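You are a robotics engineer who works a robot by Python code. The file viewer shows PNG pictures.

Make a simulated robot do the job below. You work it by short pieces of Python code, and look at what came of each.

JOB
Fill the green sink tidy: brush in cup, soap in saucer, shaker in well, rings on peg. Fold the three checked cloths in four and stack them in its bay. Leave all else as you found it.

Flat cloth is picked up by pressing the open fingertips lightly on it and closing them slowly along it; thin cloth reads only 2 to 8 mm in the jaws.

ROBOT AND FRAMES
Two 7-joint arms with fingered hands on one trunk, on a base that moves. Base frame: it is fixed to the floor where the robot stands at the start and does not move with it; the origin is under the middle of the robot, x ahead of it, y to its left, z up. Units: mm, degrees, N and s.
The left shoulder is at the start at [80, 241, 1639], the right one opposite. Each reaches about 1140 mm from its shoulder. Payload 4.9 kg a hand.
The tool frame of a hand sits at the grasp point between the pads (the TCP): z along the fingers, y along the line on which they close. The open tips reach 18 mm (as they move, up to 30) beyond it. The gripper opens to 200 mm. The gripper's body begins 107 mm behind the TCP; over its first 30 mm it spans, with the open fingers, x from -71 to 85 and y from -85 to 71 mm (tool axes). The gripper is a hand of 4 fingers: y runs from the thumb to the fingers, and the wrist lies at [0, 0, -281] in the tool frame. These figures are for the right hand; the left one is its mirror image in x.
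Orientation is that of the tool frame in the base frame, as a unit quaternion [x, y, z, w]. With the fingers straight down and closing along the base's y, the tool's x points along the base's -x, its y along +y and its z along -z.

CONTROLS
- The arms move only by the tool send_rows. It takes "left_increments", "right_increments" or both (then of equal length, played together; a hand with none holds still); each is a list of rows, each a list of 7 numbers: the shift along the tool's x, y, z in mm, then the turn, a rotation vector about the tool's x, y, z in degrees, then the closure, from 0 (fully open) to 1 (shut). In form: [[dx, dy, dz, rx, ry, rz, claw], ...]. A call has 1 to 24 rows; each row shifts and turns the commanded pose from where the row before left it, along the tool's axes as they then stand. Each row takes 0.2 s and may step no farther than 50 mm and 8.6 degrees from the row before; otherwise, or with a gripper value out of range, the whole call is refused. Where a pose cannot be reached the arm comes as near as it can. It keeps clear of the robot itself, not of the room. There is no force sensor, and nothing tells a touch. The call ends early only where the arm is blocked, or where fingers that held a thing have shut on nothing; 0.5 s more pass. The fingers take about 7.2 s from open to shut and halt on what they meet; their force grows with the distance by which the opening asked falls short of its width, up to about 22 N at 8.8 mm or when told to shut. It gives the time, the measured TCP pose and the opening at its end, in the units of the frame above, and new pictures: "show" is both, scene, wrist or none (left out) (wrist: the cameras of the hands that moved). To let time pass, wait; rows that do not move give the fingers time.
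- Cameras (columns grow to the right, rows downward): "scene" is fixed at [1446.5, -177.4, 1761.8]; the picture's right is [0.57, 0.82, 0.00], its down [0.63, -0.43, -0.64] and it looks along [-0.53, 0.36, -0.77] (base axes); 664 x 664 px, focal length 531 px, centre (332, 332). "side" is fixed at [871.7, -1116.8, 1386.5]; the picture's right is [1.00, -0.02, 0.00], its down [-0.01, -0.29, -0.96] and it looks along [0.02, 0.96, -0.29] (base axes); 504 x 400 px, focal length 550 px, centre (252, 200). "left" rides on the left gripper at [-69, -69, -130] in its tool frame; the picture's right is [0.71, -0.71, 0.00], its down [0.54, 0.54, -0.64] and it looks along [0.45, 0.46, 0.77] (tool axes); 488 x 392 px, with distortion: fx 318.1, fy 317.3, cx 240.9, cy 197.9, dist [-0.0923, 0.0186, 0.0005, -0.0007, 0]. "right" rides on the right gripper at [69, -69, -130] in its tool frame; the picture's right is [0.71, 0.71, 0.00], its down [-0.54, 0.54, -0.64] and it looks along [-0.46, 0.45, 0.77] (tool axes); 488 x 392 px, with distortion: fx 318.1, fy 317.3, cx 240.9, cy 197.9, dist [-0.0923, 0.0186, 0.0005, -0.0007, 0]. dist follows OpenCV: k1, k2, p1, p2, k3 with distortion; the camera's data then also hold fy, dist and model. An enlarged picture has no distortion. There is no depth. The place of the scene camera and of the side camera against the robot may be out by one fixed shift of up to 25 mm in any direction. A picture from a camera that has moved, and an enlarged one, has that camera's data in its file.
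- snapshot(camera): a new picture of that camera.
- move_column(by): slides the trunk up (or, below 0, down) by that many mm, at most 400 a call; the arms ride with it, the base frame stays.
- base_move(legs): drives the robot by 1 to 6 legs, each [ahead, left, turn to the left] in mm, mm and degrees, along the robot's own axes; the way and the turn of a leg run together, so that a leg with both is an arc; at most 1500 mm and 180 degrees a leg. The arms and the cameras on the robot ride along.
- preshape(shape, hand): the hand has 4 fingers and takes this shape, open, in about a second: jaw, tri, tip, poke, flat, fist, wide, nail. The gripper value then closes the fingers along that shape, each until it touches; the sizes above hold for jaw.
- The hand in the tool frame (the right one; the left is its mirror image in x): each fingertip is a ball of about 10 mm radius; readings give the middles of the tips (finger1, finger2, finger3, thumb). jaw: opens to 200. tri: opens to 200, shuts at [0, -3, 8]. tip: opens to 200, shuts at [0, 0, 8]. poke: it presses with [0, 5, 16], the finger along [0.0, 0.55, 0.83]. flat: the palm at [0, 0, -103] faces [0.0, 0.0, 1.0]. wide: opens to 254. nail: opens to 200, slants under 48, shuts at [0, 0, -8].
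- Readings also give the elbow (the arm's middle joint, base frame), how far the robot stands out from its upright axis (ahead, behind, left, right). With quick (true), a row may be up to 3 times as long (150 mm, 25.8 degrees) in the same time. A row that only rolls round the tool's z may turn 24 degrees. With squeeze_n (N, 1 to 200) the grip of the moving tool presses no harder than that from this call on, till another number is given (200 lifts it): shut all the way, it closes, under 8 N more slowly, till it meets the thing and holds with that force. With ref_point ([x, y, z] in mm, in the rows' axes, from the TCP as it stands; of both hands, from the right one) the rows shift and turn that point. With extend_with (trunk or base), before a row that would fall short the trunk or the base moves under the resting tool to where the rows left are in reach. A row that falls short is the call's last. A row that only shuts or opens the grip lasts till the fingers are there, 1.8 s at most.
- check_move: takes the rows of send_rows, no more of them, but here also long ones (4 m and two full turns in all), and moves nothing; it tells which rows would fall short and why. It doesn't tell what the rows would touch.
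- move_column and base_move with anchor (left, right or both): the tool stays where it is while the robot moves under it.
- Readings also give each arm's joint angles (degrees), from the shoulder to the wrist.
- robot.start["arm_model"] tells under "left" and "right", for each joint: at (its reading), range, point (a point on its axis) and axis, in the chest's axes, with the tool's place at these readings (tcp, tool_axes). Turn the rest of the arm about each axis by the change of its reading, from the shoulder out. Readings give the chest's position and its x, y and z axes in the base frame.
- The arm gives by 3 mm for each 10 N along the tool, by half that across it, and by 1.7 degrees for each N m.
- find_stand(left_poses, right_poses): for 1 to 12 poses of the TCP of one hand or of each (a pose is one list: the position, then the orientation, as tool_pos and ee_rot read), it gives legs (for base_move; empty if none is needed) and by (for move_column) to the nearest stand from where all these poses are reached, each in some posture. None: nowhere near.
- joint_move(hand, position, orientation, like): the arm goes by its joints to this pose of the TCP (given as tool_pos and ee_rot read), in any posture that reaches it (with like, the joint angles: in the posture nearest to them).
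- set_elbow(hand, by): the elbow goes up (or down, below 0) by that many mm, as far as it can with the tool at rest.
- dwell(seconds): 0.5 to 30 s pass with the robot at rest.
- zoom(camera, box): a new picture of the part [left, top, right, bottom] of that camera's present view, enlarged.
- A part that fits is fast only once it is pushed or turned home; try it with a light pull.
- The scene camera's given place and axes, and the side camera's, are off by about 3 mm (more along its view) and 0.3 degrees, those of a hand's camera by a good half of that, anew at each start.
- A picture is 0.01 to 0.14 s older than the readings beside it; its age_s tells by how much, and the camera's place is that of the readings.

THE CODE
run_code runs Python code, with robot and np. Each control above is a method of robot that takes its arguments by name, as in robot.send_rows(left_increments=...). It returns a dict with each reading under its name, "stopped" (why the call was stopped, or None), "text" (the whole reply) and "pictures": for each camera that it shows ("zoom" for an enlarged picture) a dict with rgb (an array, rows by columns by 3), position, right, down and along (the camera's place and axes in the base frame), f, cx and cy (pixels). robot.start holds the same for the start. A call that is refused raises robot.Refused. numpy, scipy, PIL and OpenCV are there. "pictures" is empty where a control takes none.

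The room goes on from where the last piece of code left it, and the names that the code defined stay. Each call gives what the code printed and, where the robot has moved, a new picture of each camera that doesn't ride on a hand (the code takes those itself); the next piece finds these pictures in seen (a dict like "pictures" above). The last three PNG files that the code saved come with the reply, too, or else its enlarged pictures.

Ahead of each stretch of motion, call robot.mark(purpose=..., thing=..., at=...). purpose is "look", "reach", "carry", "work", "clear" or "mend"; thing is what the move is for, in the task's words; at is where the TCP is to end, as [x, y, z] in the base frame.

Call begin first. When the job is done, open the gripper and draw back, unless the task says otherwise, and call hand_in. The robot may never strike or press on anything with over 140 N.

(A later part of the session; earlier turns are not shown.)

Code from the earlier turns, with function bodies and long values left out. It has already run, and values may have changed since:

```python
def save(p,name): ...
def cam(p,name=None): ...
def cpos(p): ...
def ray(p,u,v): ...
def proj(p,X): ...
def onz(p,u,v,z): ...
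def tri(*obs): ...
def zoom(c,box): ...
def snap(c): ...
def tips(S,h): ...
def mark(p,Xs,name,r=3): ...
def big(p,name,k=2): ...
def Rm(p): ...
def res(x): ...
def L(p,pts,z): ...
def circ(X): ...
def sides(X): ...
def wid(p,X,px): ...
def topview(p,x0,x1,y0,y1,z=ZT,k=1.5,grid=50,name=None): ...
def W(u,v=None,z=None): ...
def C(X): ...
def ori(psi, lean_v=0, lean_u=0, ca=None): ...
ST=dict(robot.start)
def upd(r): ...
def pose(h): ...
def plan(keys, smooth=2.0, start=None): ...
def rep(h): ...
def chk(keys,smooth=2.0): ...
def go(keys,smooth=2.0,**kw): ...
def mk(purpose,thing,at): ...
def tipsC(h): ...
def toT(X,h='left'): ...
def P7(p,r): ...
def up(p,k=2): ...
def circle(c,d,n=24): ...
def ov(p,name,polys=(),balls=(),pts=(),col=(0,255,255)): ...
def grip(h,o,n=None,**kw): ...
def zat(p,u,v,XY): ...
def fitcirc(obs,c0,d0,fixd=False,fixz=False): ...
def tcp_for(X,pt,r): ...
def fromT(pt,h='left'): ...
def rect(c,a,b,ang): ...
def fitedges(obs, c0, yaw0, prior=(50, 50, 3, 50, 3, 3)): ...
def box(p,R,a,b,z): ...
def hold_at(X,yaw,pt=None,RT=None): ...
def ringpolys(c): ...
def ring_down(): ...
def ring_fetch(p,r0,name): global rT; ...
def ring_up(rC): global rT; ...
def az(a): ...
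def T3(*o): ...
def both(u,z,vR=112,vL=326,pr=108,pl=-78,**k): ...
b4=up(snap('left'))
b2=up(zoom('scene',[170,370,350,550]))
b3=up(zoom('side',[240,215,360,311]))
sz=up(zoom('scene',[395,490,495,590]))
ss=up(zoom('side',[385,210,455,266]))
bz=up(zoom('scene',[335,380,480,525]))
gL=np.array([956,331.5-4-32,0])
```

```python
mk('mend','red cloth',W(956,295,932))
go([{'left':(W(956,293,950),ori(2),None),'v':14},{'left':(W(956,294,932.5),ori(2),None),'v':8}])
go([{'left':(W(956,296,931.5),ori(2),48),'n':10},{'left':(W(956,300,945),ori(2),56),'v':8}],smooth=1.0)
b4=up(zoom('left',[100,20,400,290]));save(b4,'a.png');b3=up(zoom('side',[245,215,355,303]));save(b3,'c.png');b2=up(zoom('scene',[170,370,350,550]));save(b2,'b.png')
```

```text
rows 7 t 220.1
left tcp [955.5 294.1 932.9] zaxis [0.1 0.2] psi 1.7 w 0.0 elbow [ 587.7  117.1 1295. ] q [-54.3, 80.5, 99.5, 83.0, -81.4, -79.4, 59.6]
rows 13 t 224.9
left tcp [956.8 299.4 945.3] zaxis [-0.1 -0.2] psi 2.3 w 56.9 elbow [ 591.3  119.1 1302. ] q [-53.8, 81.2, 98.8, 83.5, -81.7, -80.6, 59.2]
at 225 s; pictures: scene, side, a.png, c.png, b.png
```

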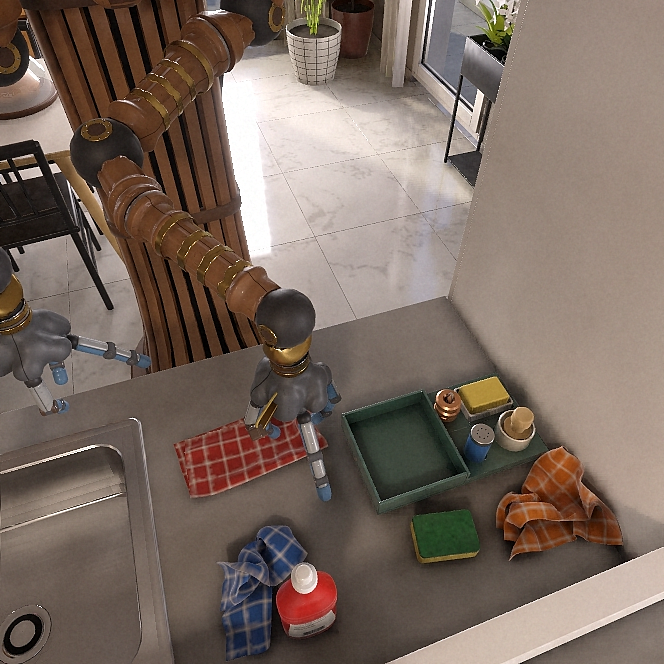

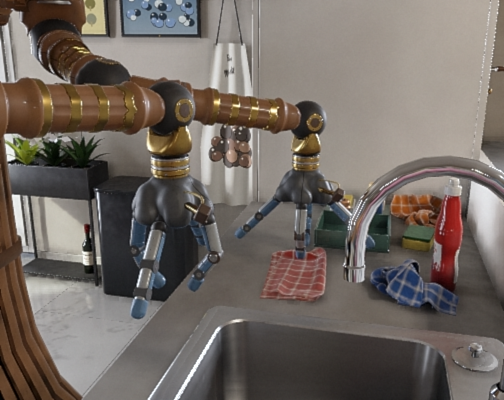

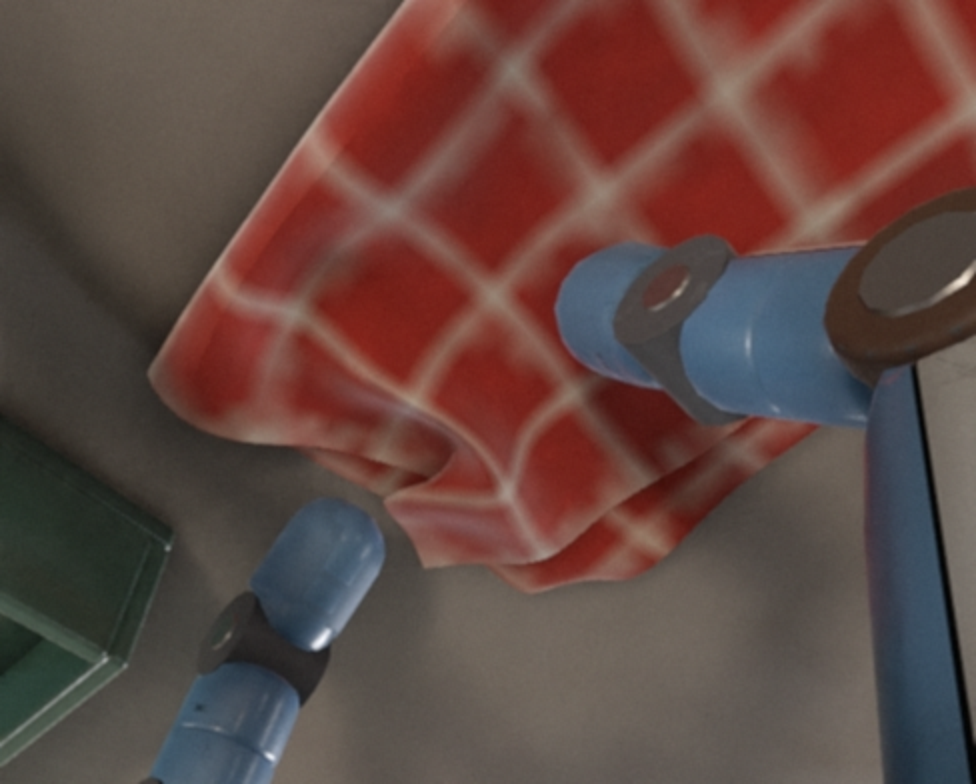

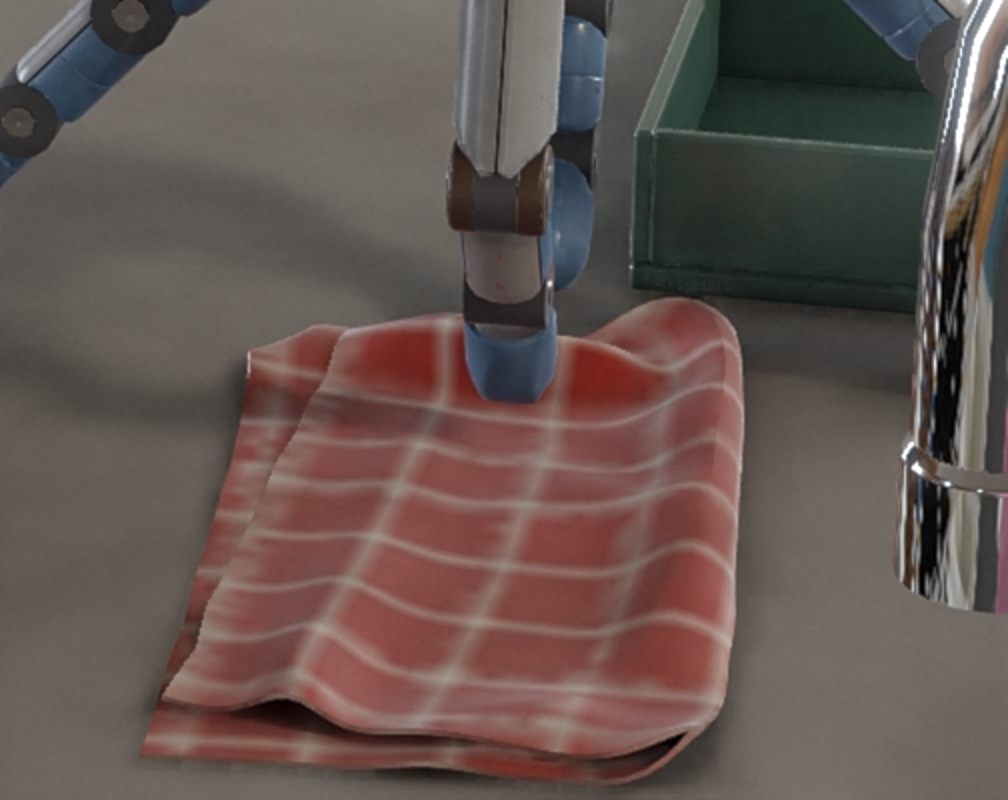

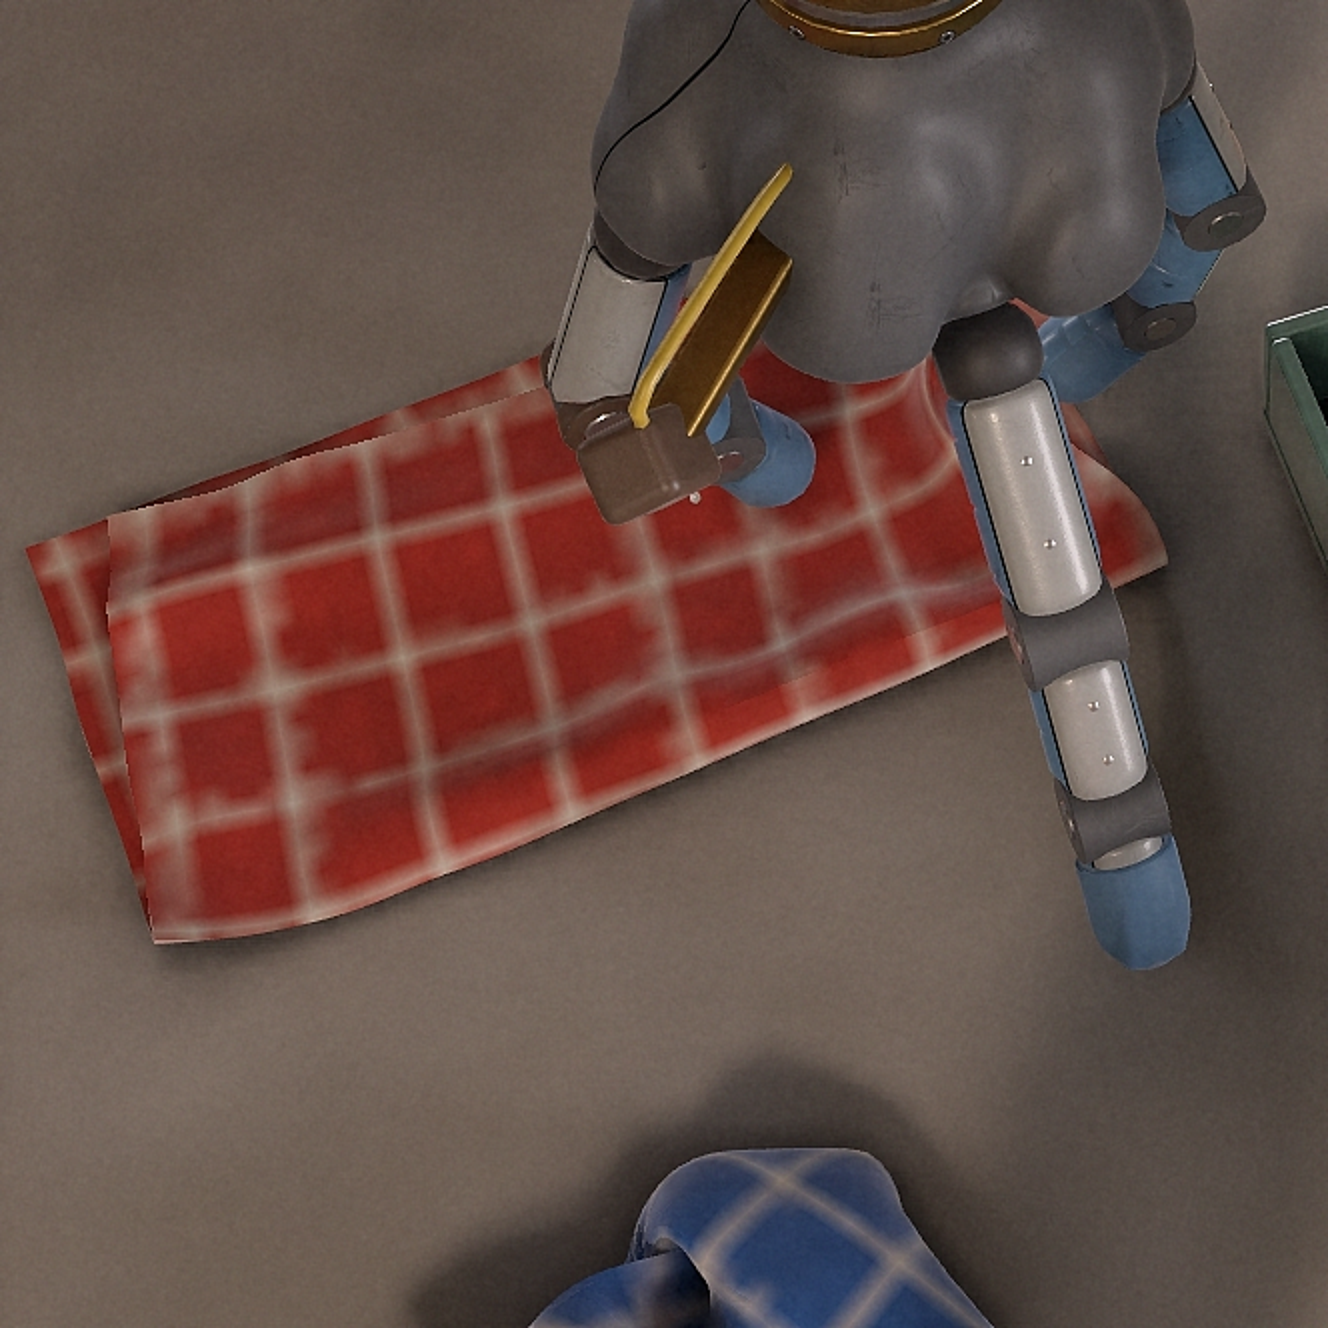

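```python
print('right end bottom, top');T3((b2,26,548),(b3,141,757));T3((b2,108,517),(b3,164,697));T3((b2,153,943),(b3,715,722))
print('left end');T3((b4,148,374),(b3,738,335),(b2,1167,563));T3((b4,545,556),(b3,343,335));T3((b4,657,563),(b3,248,353));T3((b4,533,592),(b3,315,325));T3((b4,492,295),(b3,552,423),(b2,875,515))
print([C(onz(b4,*q,913)) for q in[(300,450),(385,495),(495,570),(815,425)]],[C(onz(b4,*q,920)) for q in[(423,567),(385,500),(745,420)]])
```

```text
right end bottom, top
[907.7  84.8 911.5] [0.5, 0.5]
[908.1 105.4 915.6] [0.3, 0.3]
[1025.7   99.1  927.9] [1.4, 1.4]
left end
[1003.4  344.4  915.3] [0.5, 0.3, 0.2]
[907.1 316.  916.1] [0.5, 0.5]
[886.5 297.3 916.3] [0.6, 0.6]
[897.6 327.6 913.5] [0.4, 0.4]
[966.2 281.5 912.4] [0.4, 0.7, 0.5]
[array([968. , 337.5, 913. ]), array([946. , 332.7, 913. ]), array([910.3, 329.7, 913. ]), array([895. , 249.1, 913. ])] [array([927.9, 337.6, 920. ]), array([948.5, 329.5, 920. ]), array([912. , 258.6, 920. ])]
at 225 s; pictures: none, as the robot has not moved
```

```python
mk('mend','red cloth',W(950,115,931))
keys=[{'right':(W(935,110,975),ori(50),20),'left':(W(953,314,948),ori(2),56)},{'right':(W(952,135,945),ori(45),20),'v':25},
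      {'right':(W(952,135,930.5),ori(45),20),'left':(W(951,316,930.5),ori(2),56),'v':7}]
chk(keys);go(keys)
pr_,rr_=pose('right');pl_,rl_=pose('left')
go([{'right':(pr_+W(-1,-19,0),rr_,None),'left':(pl_+W(-13,-18,0),rl_,None),'v':5},{'right':(pr_+W(-1,-19,25),rr_,None),'left':(pl_+W(-13,-18,14),rl_,None),'v':12}],smooth=1.0)
b4=up(zoom('left',[100,20,400,290]));save(b4,'a.png');b3=up(zoom('side',[245,215,355,303]));save(b3,'c.png');b2=up(zoom('scene',[170,370,350,550]));save(b2,'b.png')
```

```text
rows 12
every row is in reach
left fingertips at the last pose, as now bent (base frame): [[1143.0, 27.0, 944.0], [1009.0, 96.0, 922.0], [859.0, 92.0, 943.0], [993.0, 24.0, 922.0]]
right fingertips at the last pose, as now bent (base frame): [[829.0, -190.0, 943.0], [940.0, -91.0, 921.0], [1082.0, -45.0, 942.0], [970.0, -142.0, 921.0]]
rows 12 t 227.8
left tcp [950.8 316.5 930.4] zaxis [-0.1 -0.2] psi 2.3 w 57.3 elbow [ 593.4  122.8 1295. ] q [-53.2, 80.5, 100.0, 84.7, -80.9, -79.6, 57.2]
right tcp [953.1 134.6 930.3] zaxis [-0.1 -0.3] psi 44.9 w 20.3 elbow [ 712.3 -193.2 1271. ] q [27.9, 77.1, -95.9, 84.6, 77.3, -83.6, -74.8]
rows 8 t 230.0
left tcp [937.5 298.7 944.4] zaxis [-0.1 -0.2] psi 2.3 w 56.6 elbow [ 577.  107. 1301.] q [-56.2, 81.3, 99.3, 87.5, -81.2, -80.6, 57.5]
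right tcp [951.9 114.8 954.8] zaxis [-0.1 -0.3] psi 45.0 w 20.7 elbow [ 707.3 -213.2 1285. ] q [30.4, 78.8, -95.0, 87.2, 78.7, -85.0, -75.2]
at 230 s; pictures: scene, side, a.png, c.png, b.png
```

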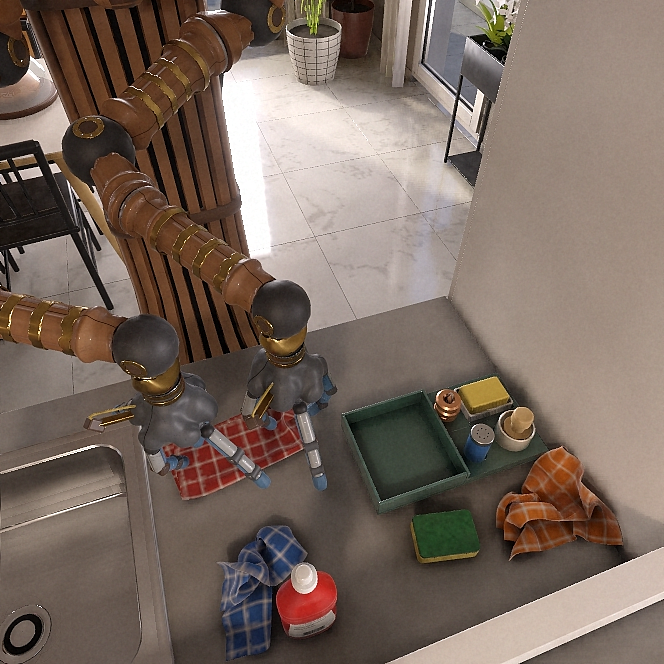

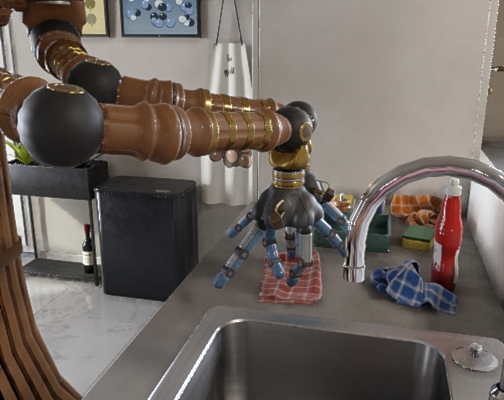

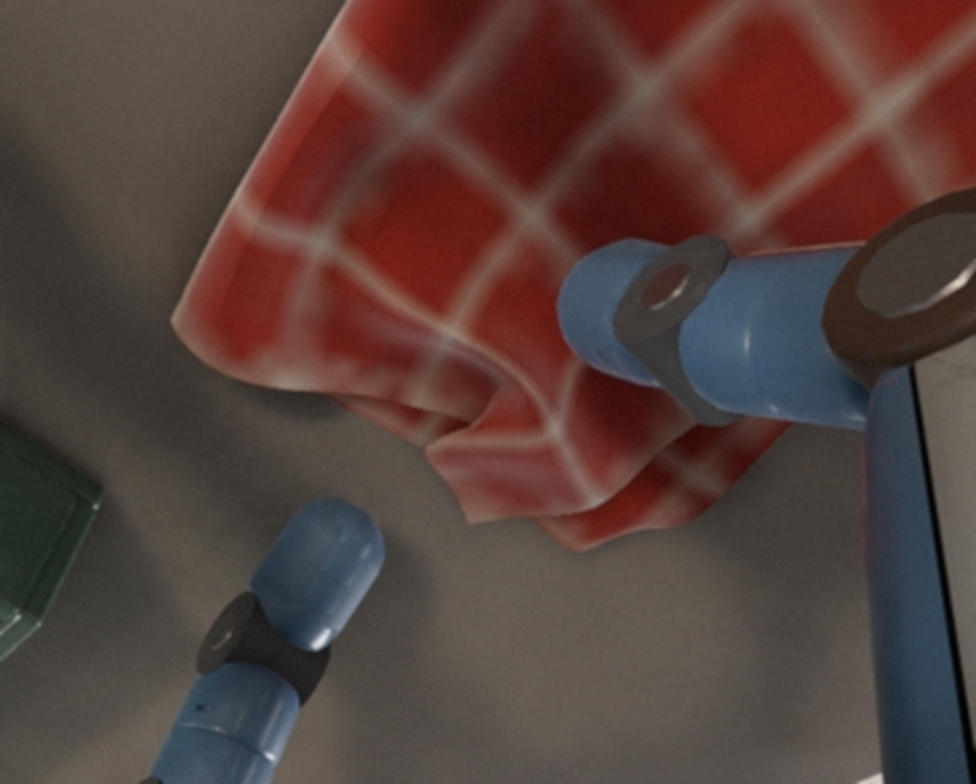

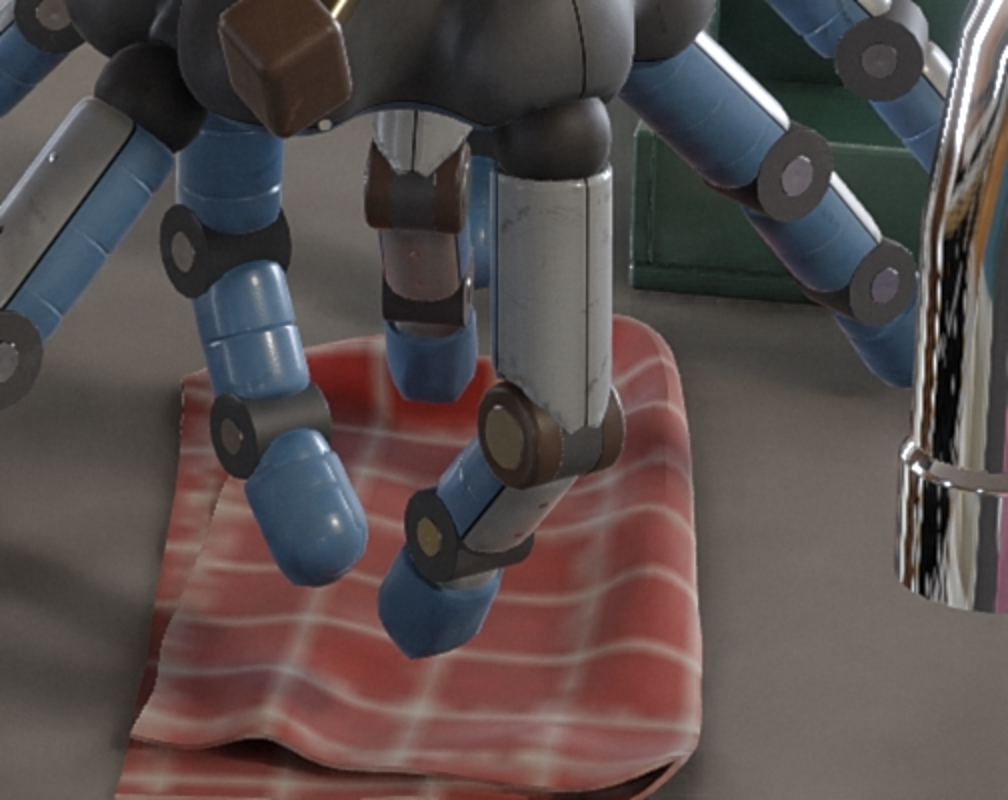

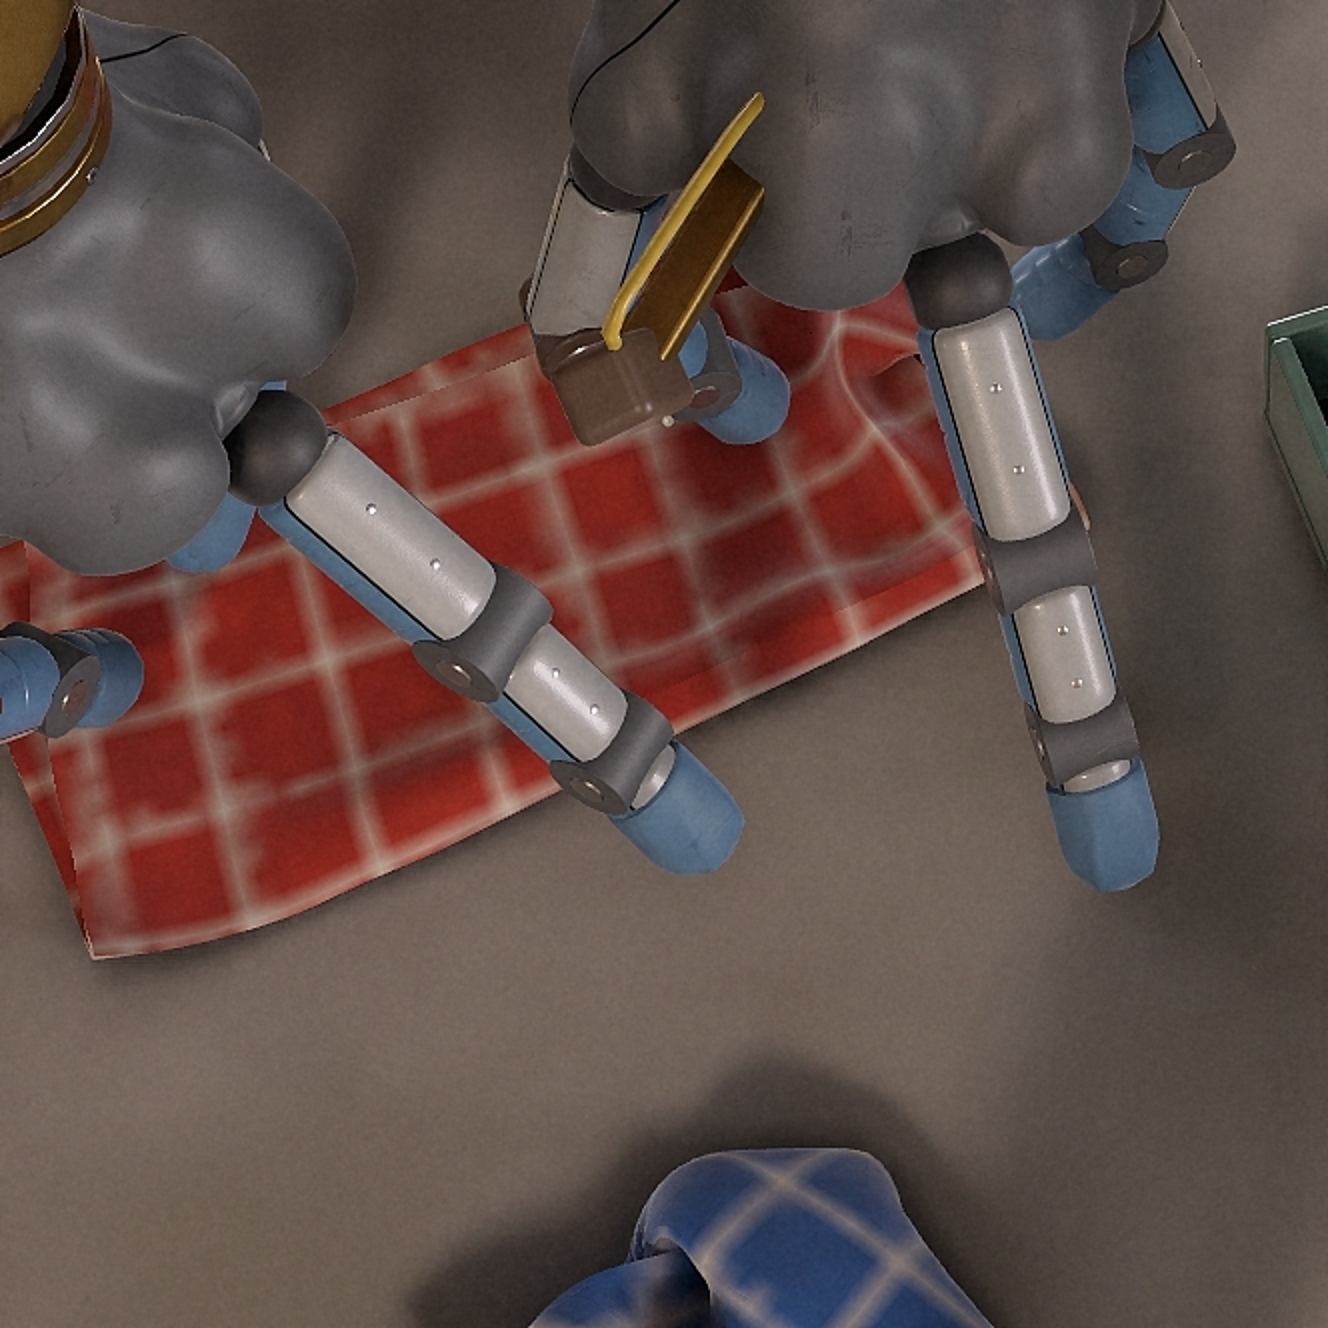

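```python
print([C(onz(b4,*q,912.5)) for q in[(330,395),(380,420),(430,447),(535,520)]],[C(onz(b4,*q,915)) for q in[(330,392),(420,411),(475,420)]])
T3((b4,172,322),(b3,672,350));T3((b4,697,520),(b3,182,381))
print(C(onz(b3,117,798,912)),C(onz(b3,133,738,916)))
```

```text
[array([953.9, 320.9, 912.5]), array([942.2, 317.6, 912.5]), array([929.6, 314.6, 912.5]), array([897.1, 311. , 912.5])] [array([955.3, 319. , 915. ]), array([939. , 308.4, 915. ]), array([929.3, 301.3, 915. ])]
[988.1 329.5 915.6] [0.7, 0.7]
[872.4 281.9 914.2] [0.3, 0.3]
[907.9  63.9 912. ] [906.6  83.6 916. ]
at 230 s; pictures: none, as the robot has not moved
```

```python
rl=ori(2,-8);f2=np.array([0,37.5,8])
keys=[{'left':(tcp_for(W(930,310,935),f2,rl),rl,56),'right':(W(952,110,945),ori(45),20),'v':10},{'left':(tcp_for(W(930,310,921),f2,rl),rl,56),'right':(W(952,110,931),ori(45),20),'v':6}]
go(keys);print(tipsC('left'))
pr_,rr_=pose('right')
go([{'right':(pr_+W(-1,-19,0),rr_,None),'v':5},{'right':(pr_+W(-1,-19,25),rr_,None),'v':12},{'right':(W(830,-60,1005),ori(60),30),'v':40}],smooth=1.0)
b4=up(zoom('left',[100,20,400,290]));save(b4,'a.png');b3=up(zoom('side',[235,215,355,311]));save(b3,'c.png');b2=up(zoom('scene',[155,370,335,550]));save(b2,'b.png')
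```

```text
rows 7 t 231.8
left tcp [931.7 274.4 935.4] zaxis [ 0.1 -7.6] psi 1.8 w 56.2 elbow [ 582.8  108.5 1312. ] q [-55.5, 83.1, 102.9, 88.7, -76.8, -81.6, 53.9]
right tcp [951.7 110.5 931.4] zaxis [-0.1  0.2] psi 45.0 w 20.7 elbow [ 703.9 -216.2 1274. ] q [30.9, 77.5, -96.5, 86.5, 77.7, -82.9, -75.9]
[[1077.3  280.8  947.4]
 [ 930.2  309.   923.6]
 [ 785.5  271.7  948.9]
 [ 931.8  235.6  932.4]]
rows 12 t 234.7
right tcp [ 829.3  -59.3 1004.7] zaxis [-0.1 -0.1] psi 59.9 w 28.9 elbow [ 583.1 -387.3 1322. ] q [58.3, 83.9, -97.3, 115.3, 81.0, -86.3, -90.3]
at 235 s; pictures: scene, side, a.png, c.png, b.png
```

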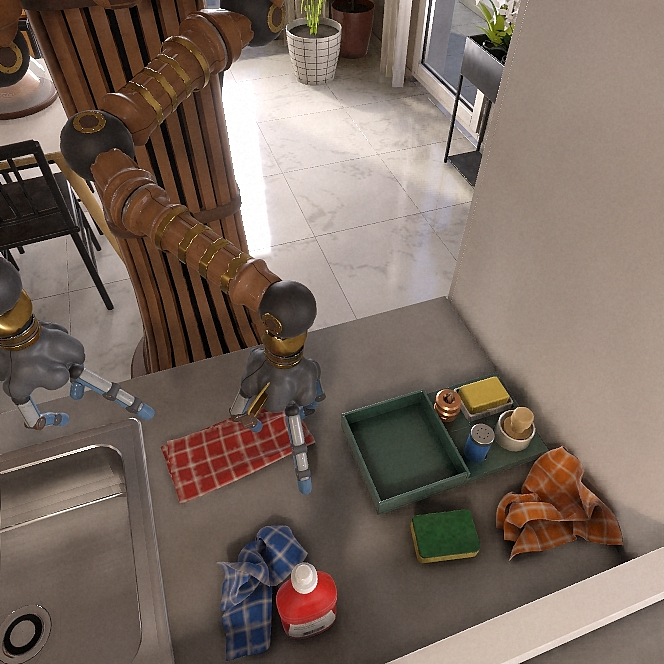

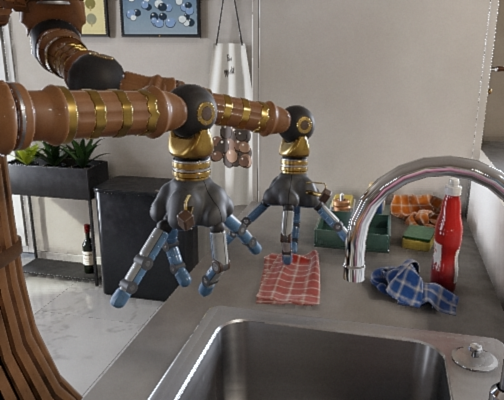

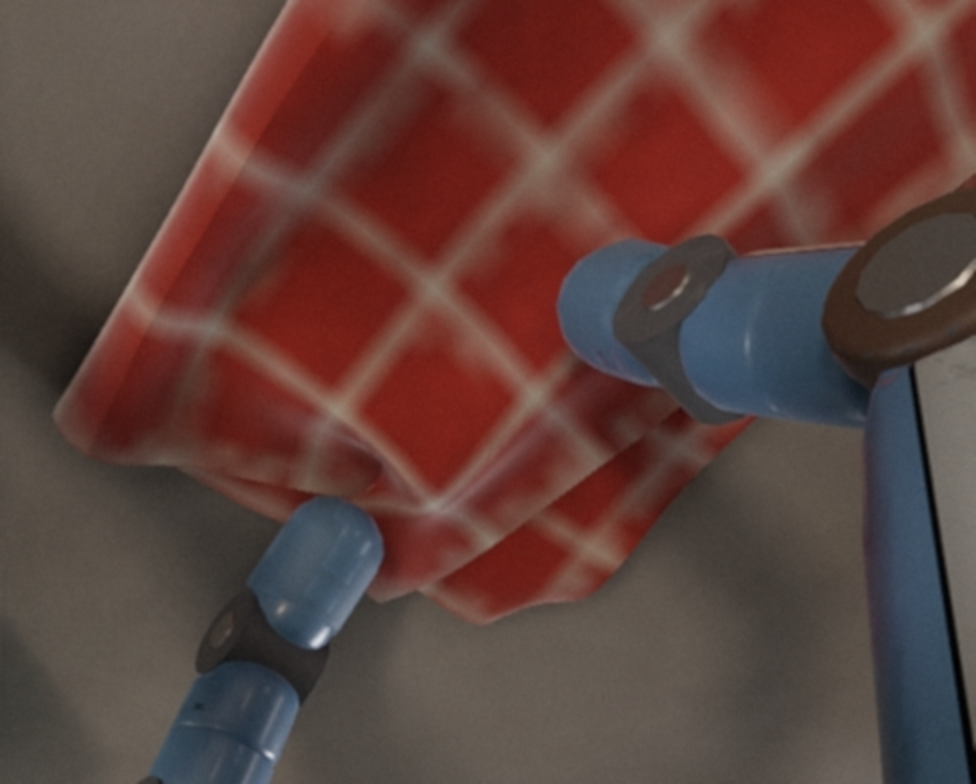

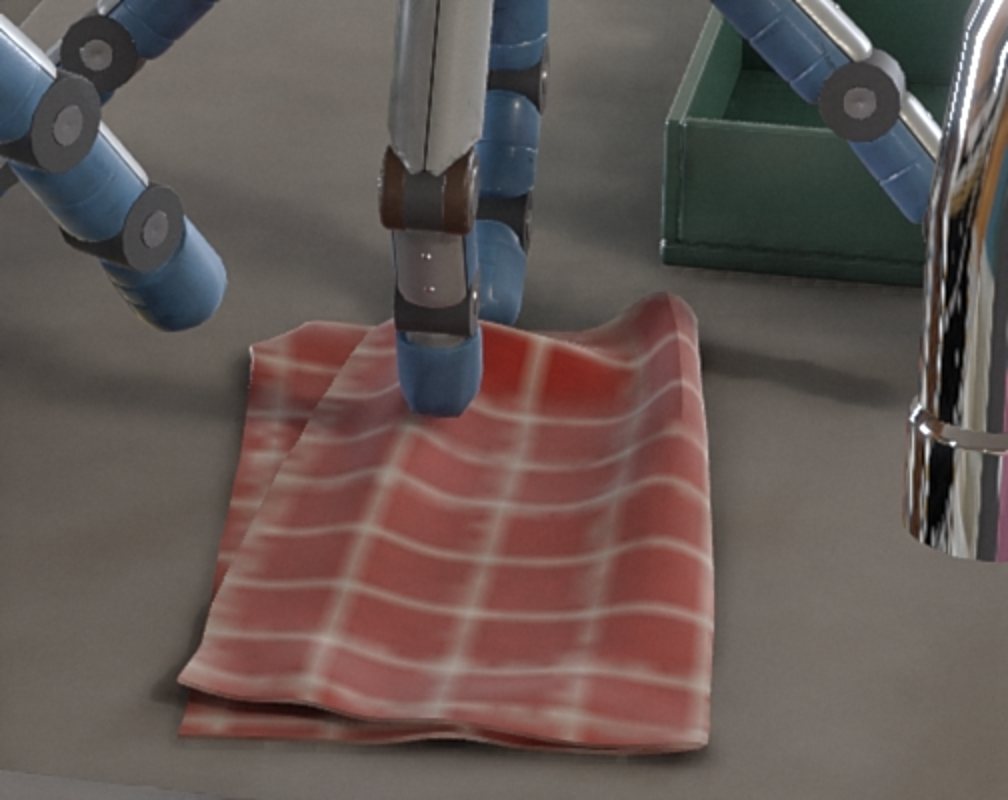

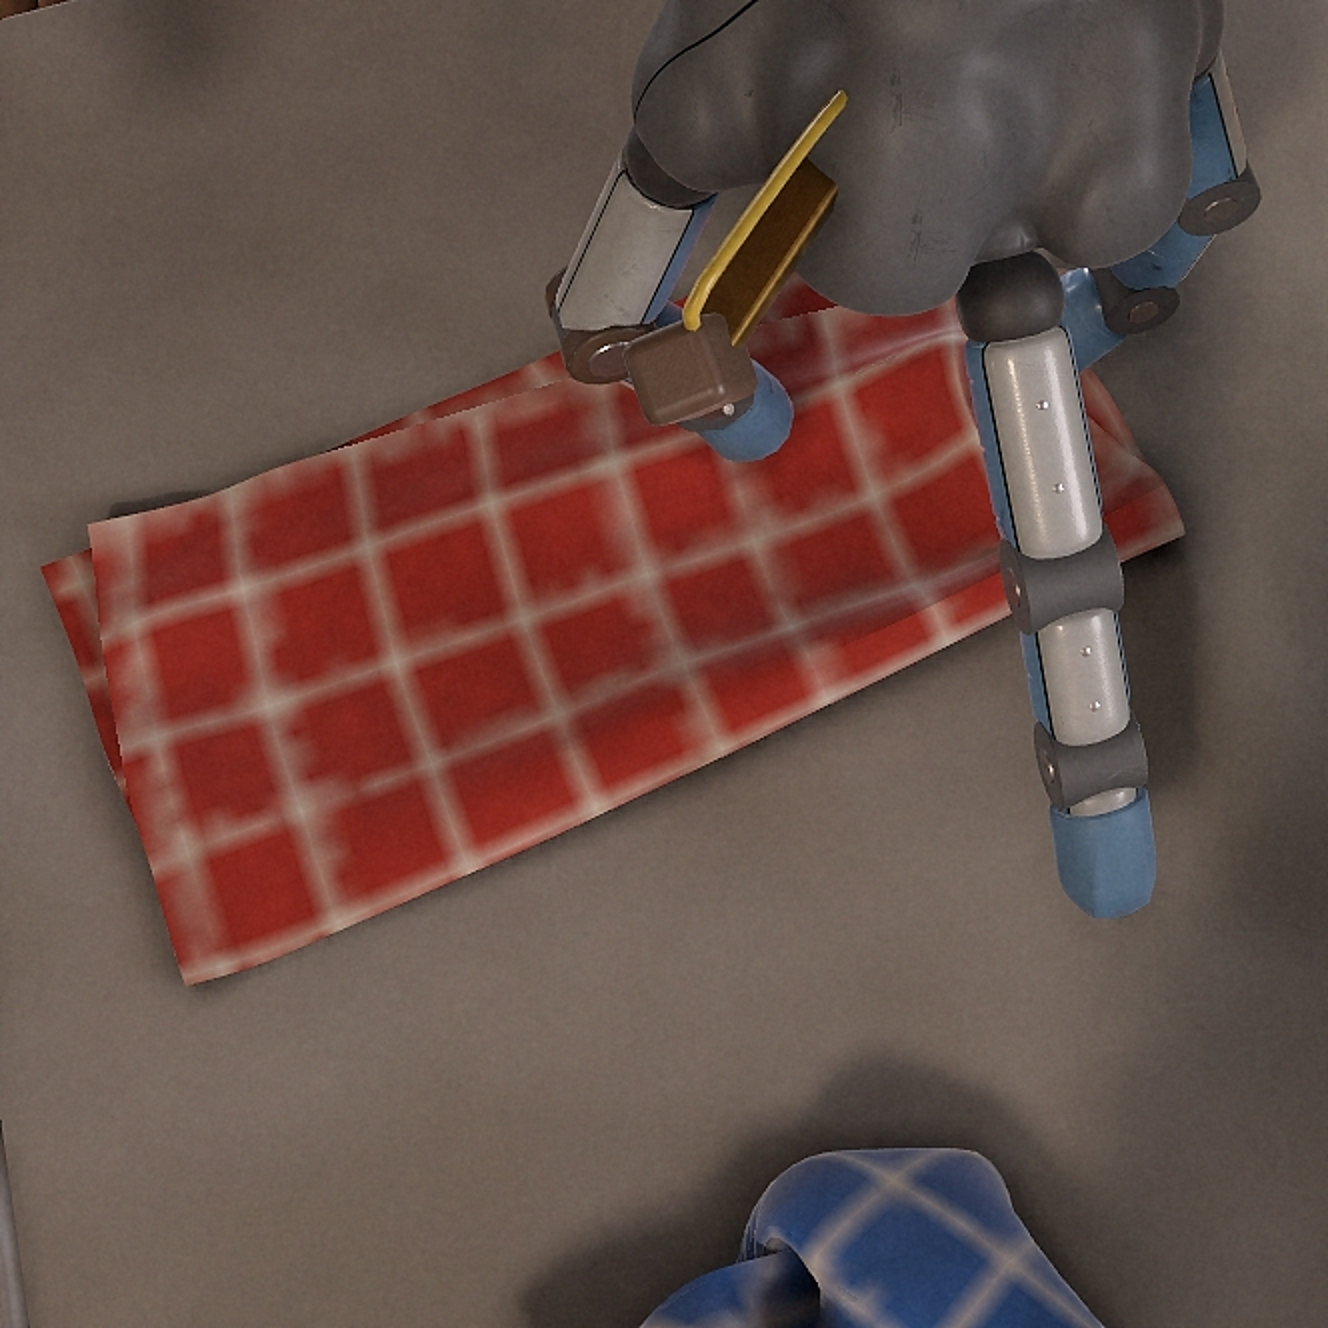

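```python
T3((b2,41,567),(b3,178,737));T3((b2,89,525),(b3,177,683));T3((b2,187,986),(b3,708,748));T3((b2,1184,533),(b4,54,413))
print('bottom near',[C(onz(b4,*q,913)) for q in[(750,420),(680,490),(635,545),(595,595),(485,624),(420,592),(285,520),(185,470)]])
print('top near',[C(onz(b4,*q,916)) for q in[(680,408),(600,467),(500,540),(420,590),(383,602)]]);T3((b4,437,505),(b3,400,325),(b2,958,338))
```

```text
[905.   62.2 911.4] [0.4, 0.4]
[901.4  75.7 917.8] [0.4, 0.4]
[1022.6   79.8  915. ] [0.3, 0.3]
[988.5 325.7 915.3] [0.2, 0.2]
bottom near [array([884. , 229.8, 913. ]), array([880.4, 250.9, 913. ]), array([875.6, 267.2, 913. ]), array([870.7, 283.1, 913. ]), array([883.9, 307.3, 913. ]), array([902.8, 310.9, 913. ]), array([939. , 316.4, 913. ]), array([962.1, 320.7, 913. ])]
top near [array([899.5, 238.6, 916. ]), array([900.5, 259.1, 916. ]), array([902. , 286.7, 916. ]), array([905.1, 308.9, 916. ]), array([908.9, 317.2, 916. ])]
[917.5 288.8 919.5] [3.0, 5.9, 2.8]
at 235 s; pictures: none, as the robot has not moved
```

```python
mk('mend','red cloth',W(890,284,930))
p,r0=pose('left')
go([{'left':(p+[0,0,18],r0,50),'v':12},{'left':(W(901,284,950),ori(-86),32)},{'left':(W(901,284,930),ori(-86),32),'v':7}]);print(tipsC('left'))
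go([{'left':(W(890.5,283.3,930),ori(-86),11),'n':6}],smooth=1.0);print(tipsC('left'))
go([{'left':(W(892,283,955),ori(-86),14),'v':10},{'left':(W(938,283,965),ori(8),50)}])
b4=up(zoom('left',[100,20,400,290]));save(b4,'a.png');b3=up(zoom('side',[235,215,355,311]));save(b3,'c.png');b2=up(zoom('scene',[155,370,335,550]));save(b2,'b.png')
```

```text
rows 18 t 238.8
left tcp [901.  283.8 929.3] zaxis [-0.  -0.4] psi -86.2 w 32.4 elbow [ 539.4   88.6 1261. ] q [-61.7, 75.7, 96.5, 93.3, -74.7, -84.8, -31.3]
[[910.9 138.5 942.8]
 [923.6 285.1 922.4]
 [890.6 428.7 940.7]
 [877.2 281.9 920.6]]
rows 7 t 240.7
left tcp [890.4 283.3 928.6] zaxis [0.1 0.1] psi -86.1 w 8.2 elbow [ 529.8   81.9 1258. ] q [-63.2, 75.3, 96.7, 95.2, -74.5, -84.8, -31.6]
[[899.2 154.8 928.9]
 [900.5 283.8 923.5]
 [881.2 411.8 929.7]
 [881.4 282.3 922.5]]
rows 17 t 244.4
left tcp [938.2 283.9 964.6] zaxis [-0.2  0.1] psi 8.3 w 51.1 elbow [ 572.5  100.6 1311. ] q [-57.2, 82.4, 98.0, 87.4, -82.6, -81.9, 65.2]
at 244 s; pictures: scene, side, a.png, c.png, b.png
```

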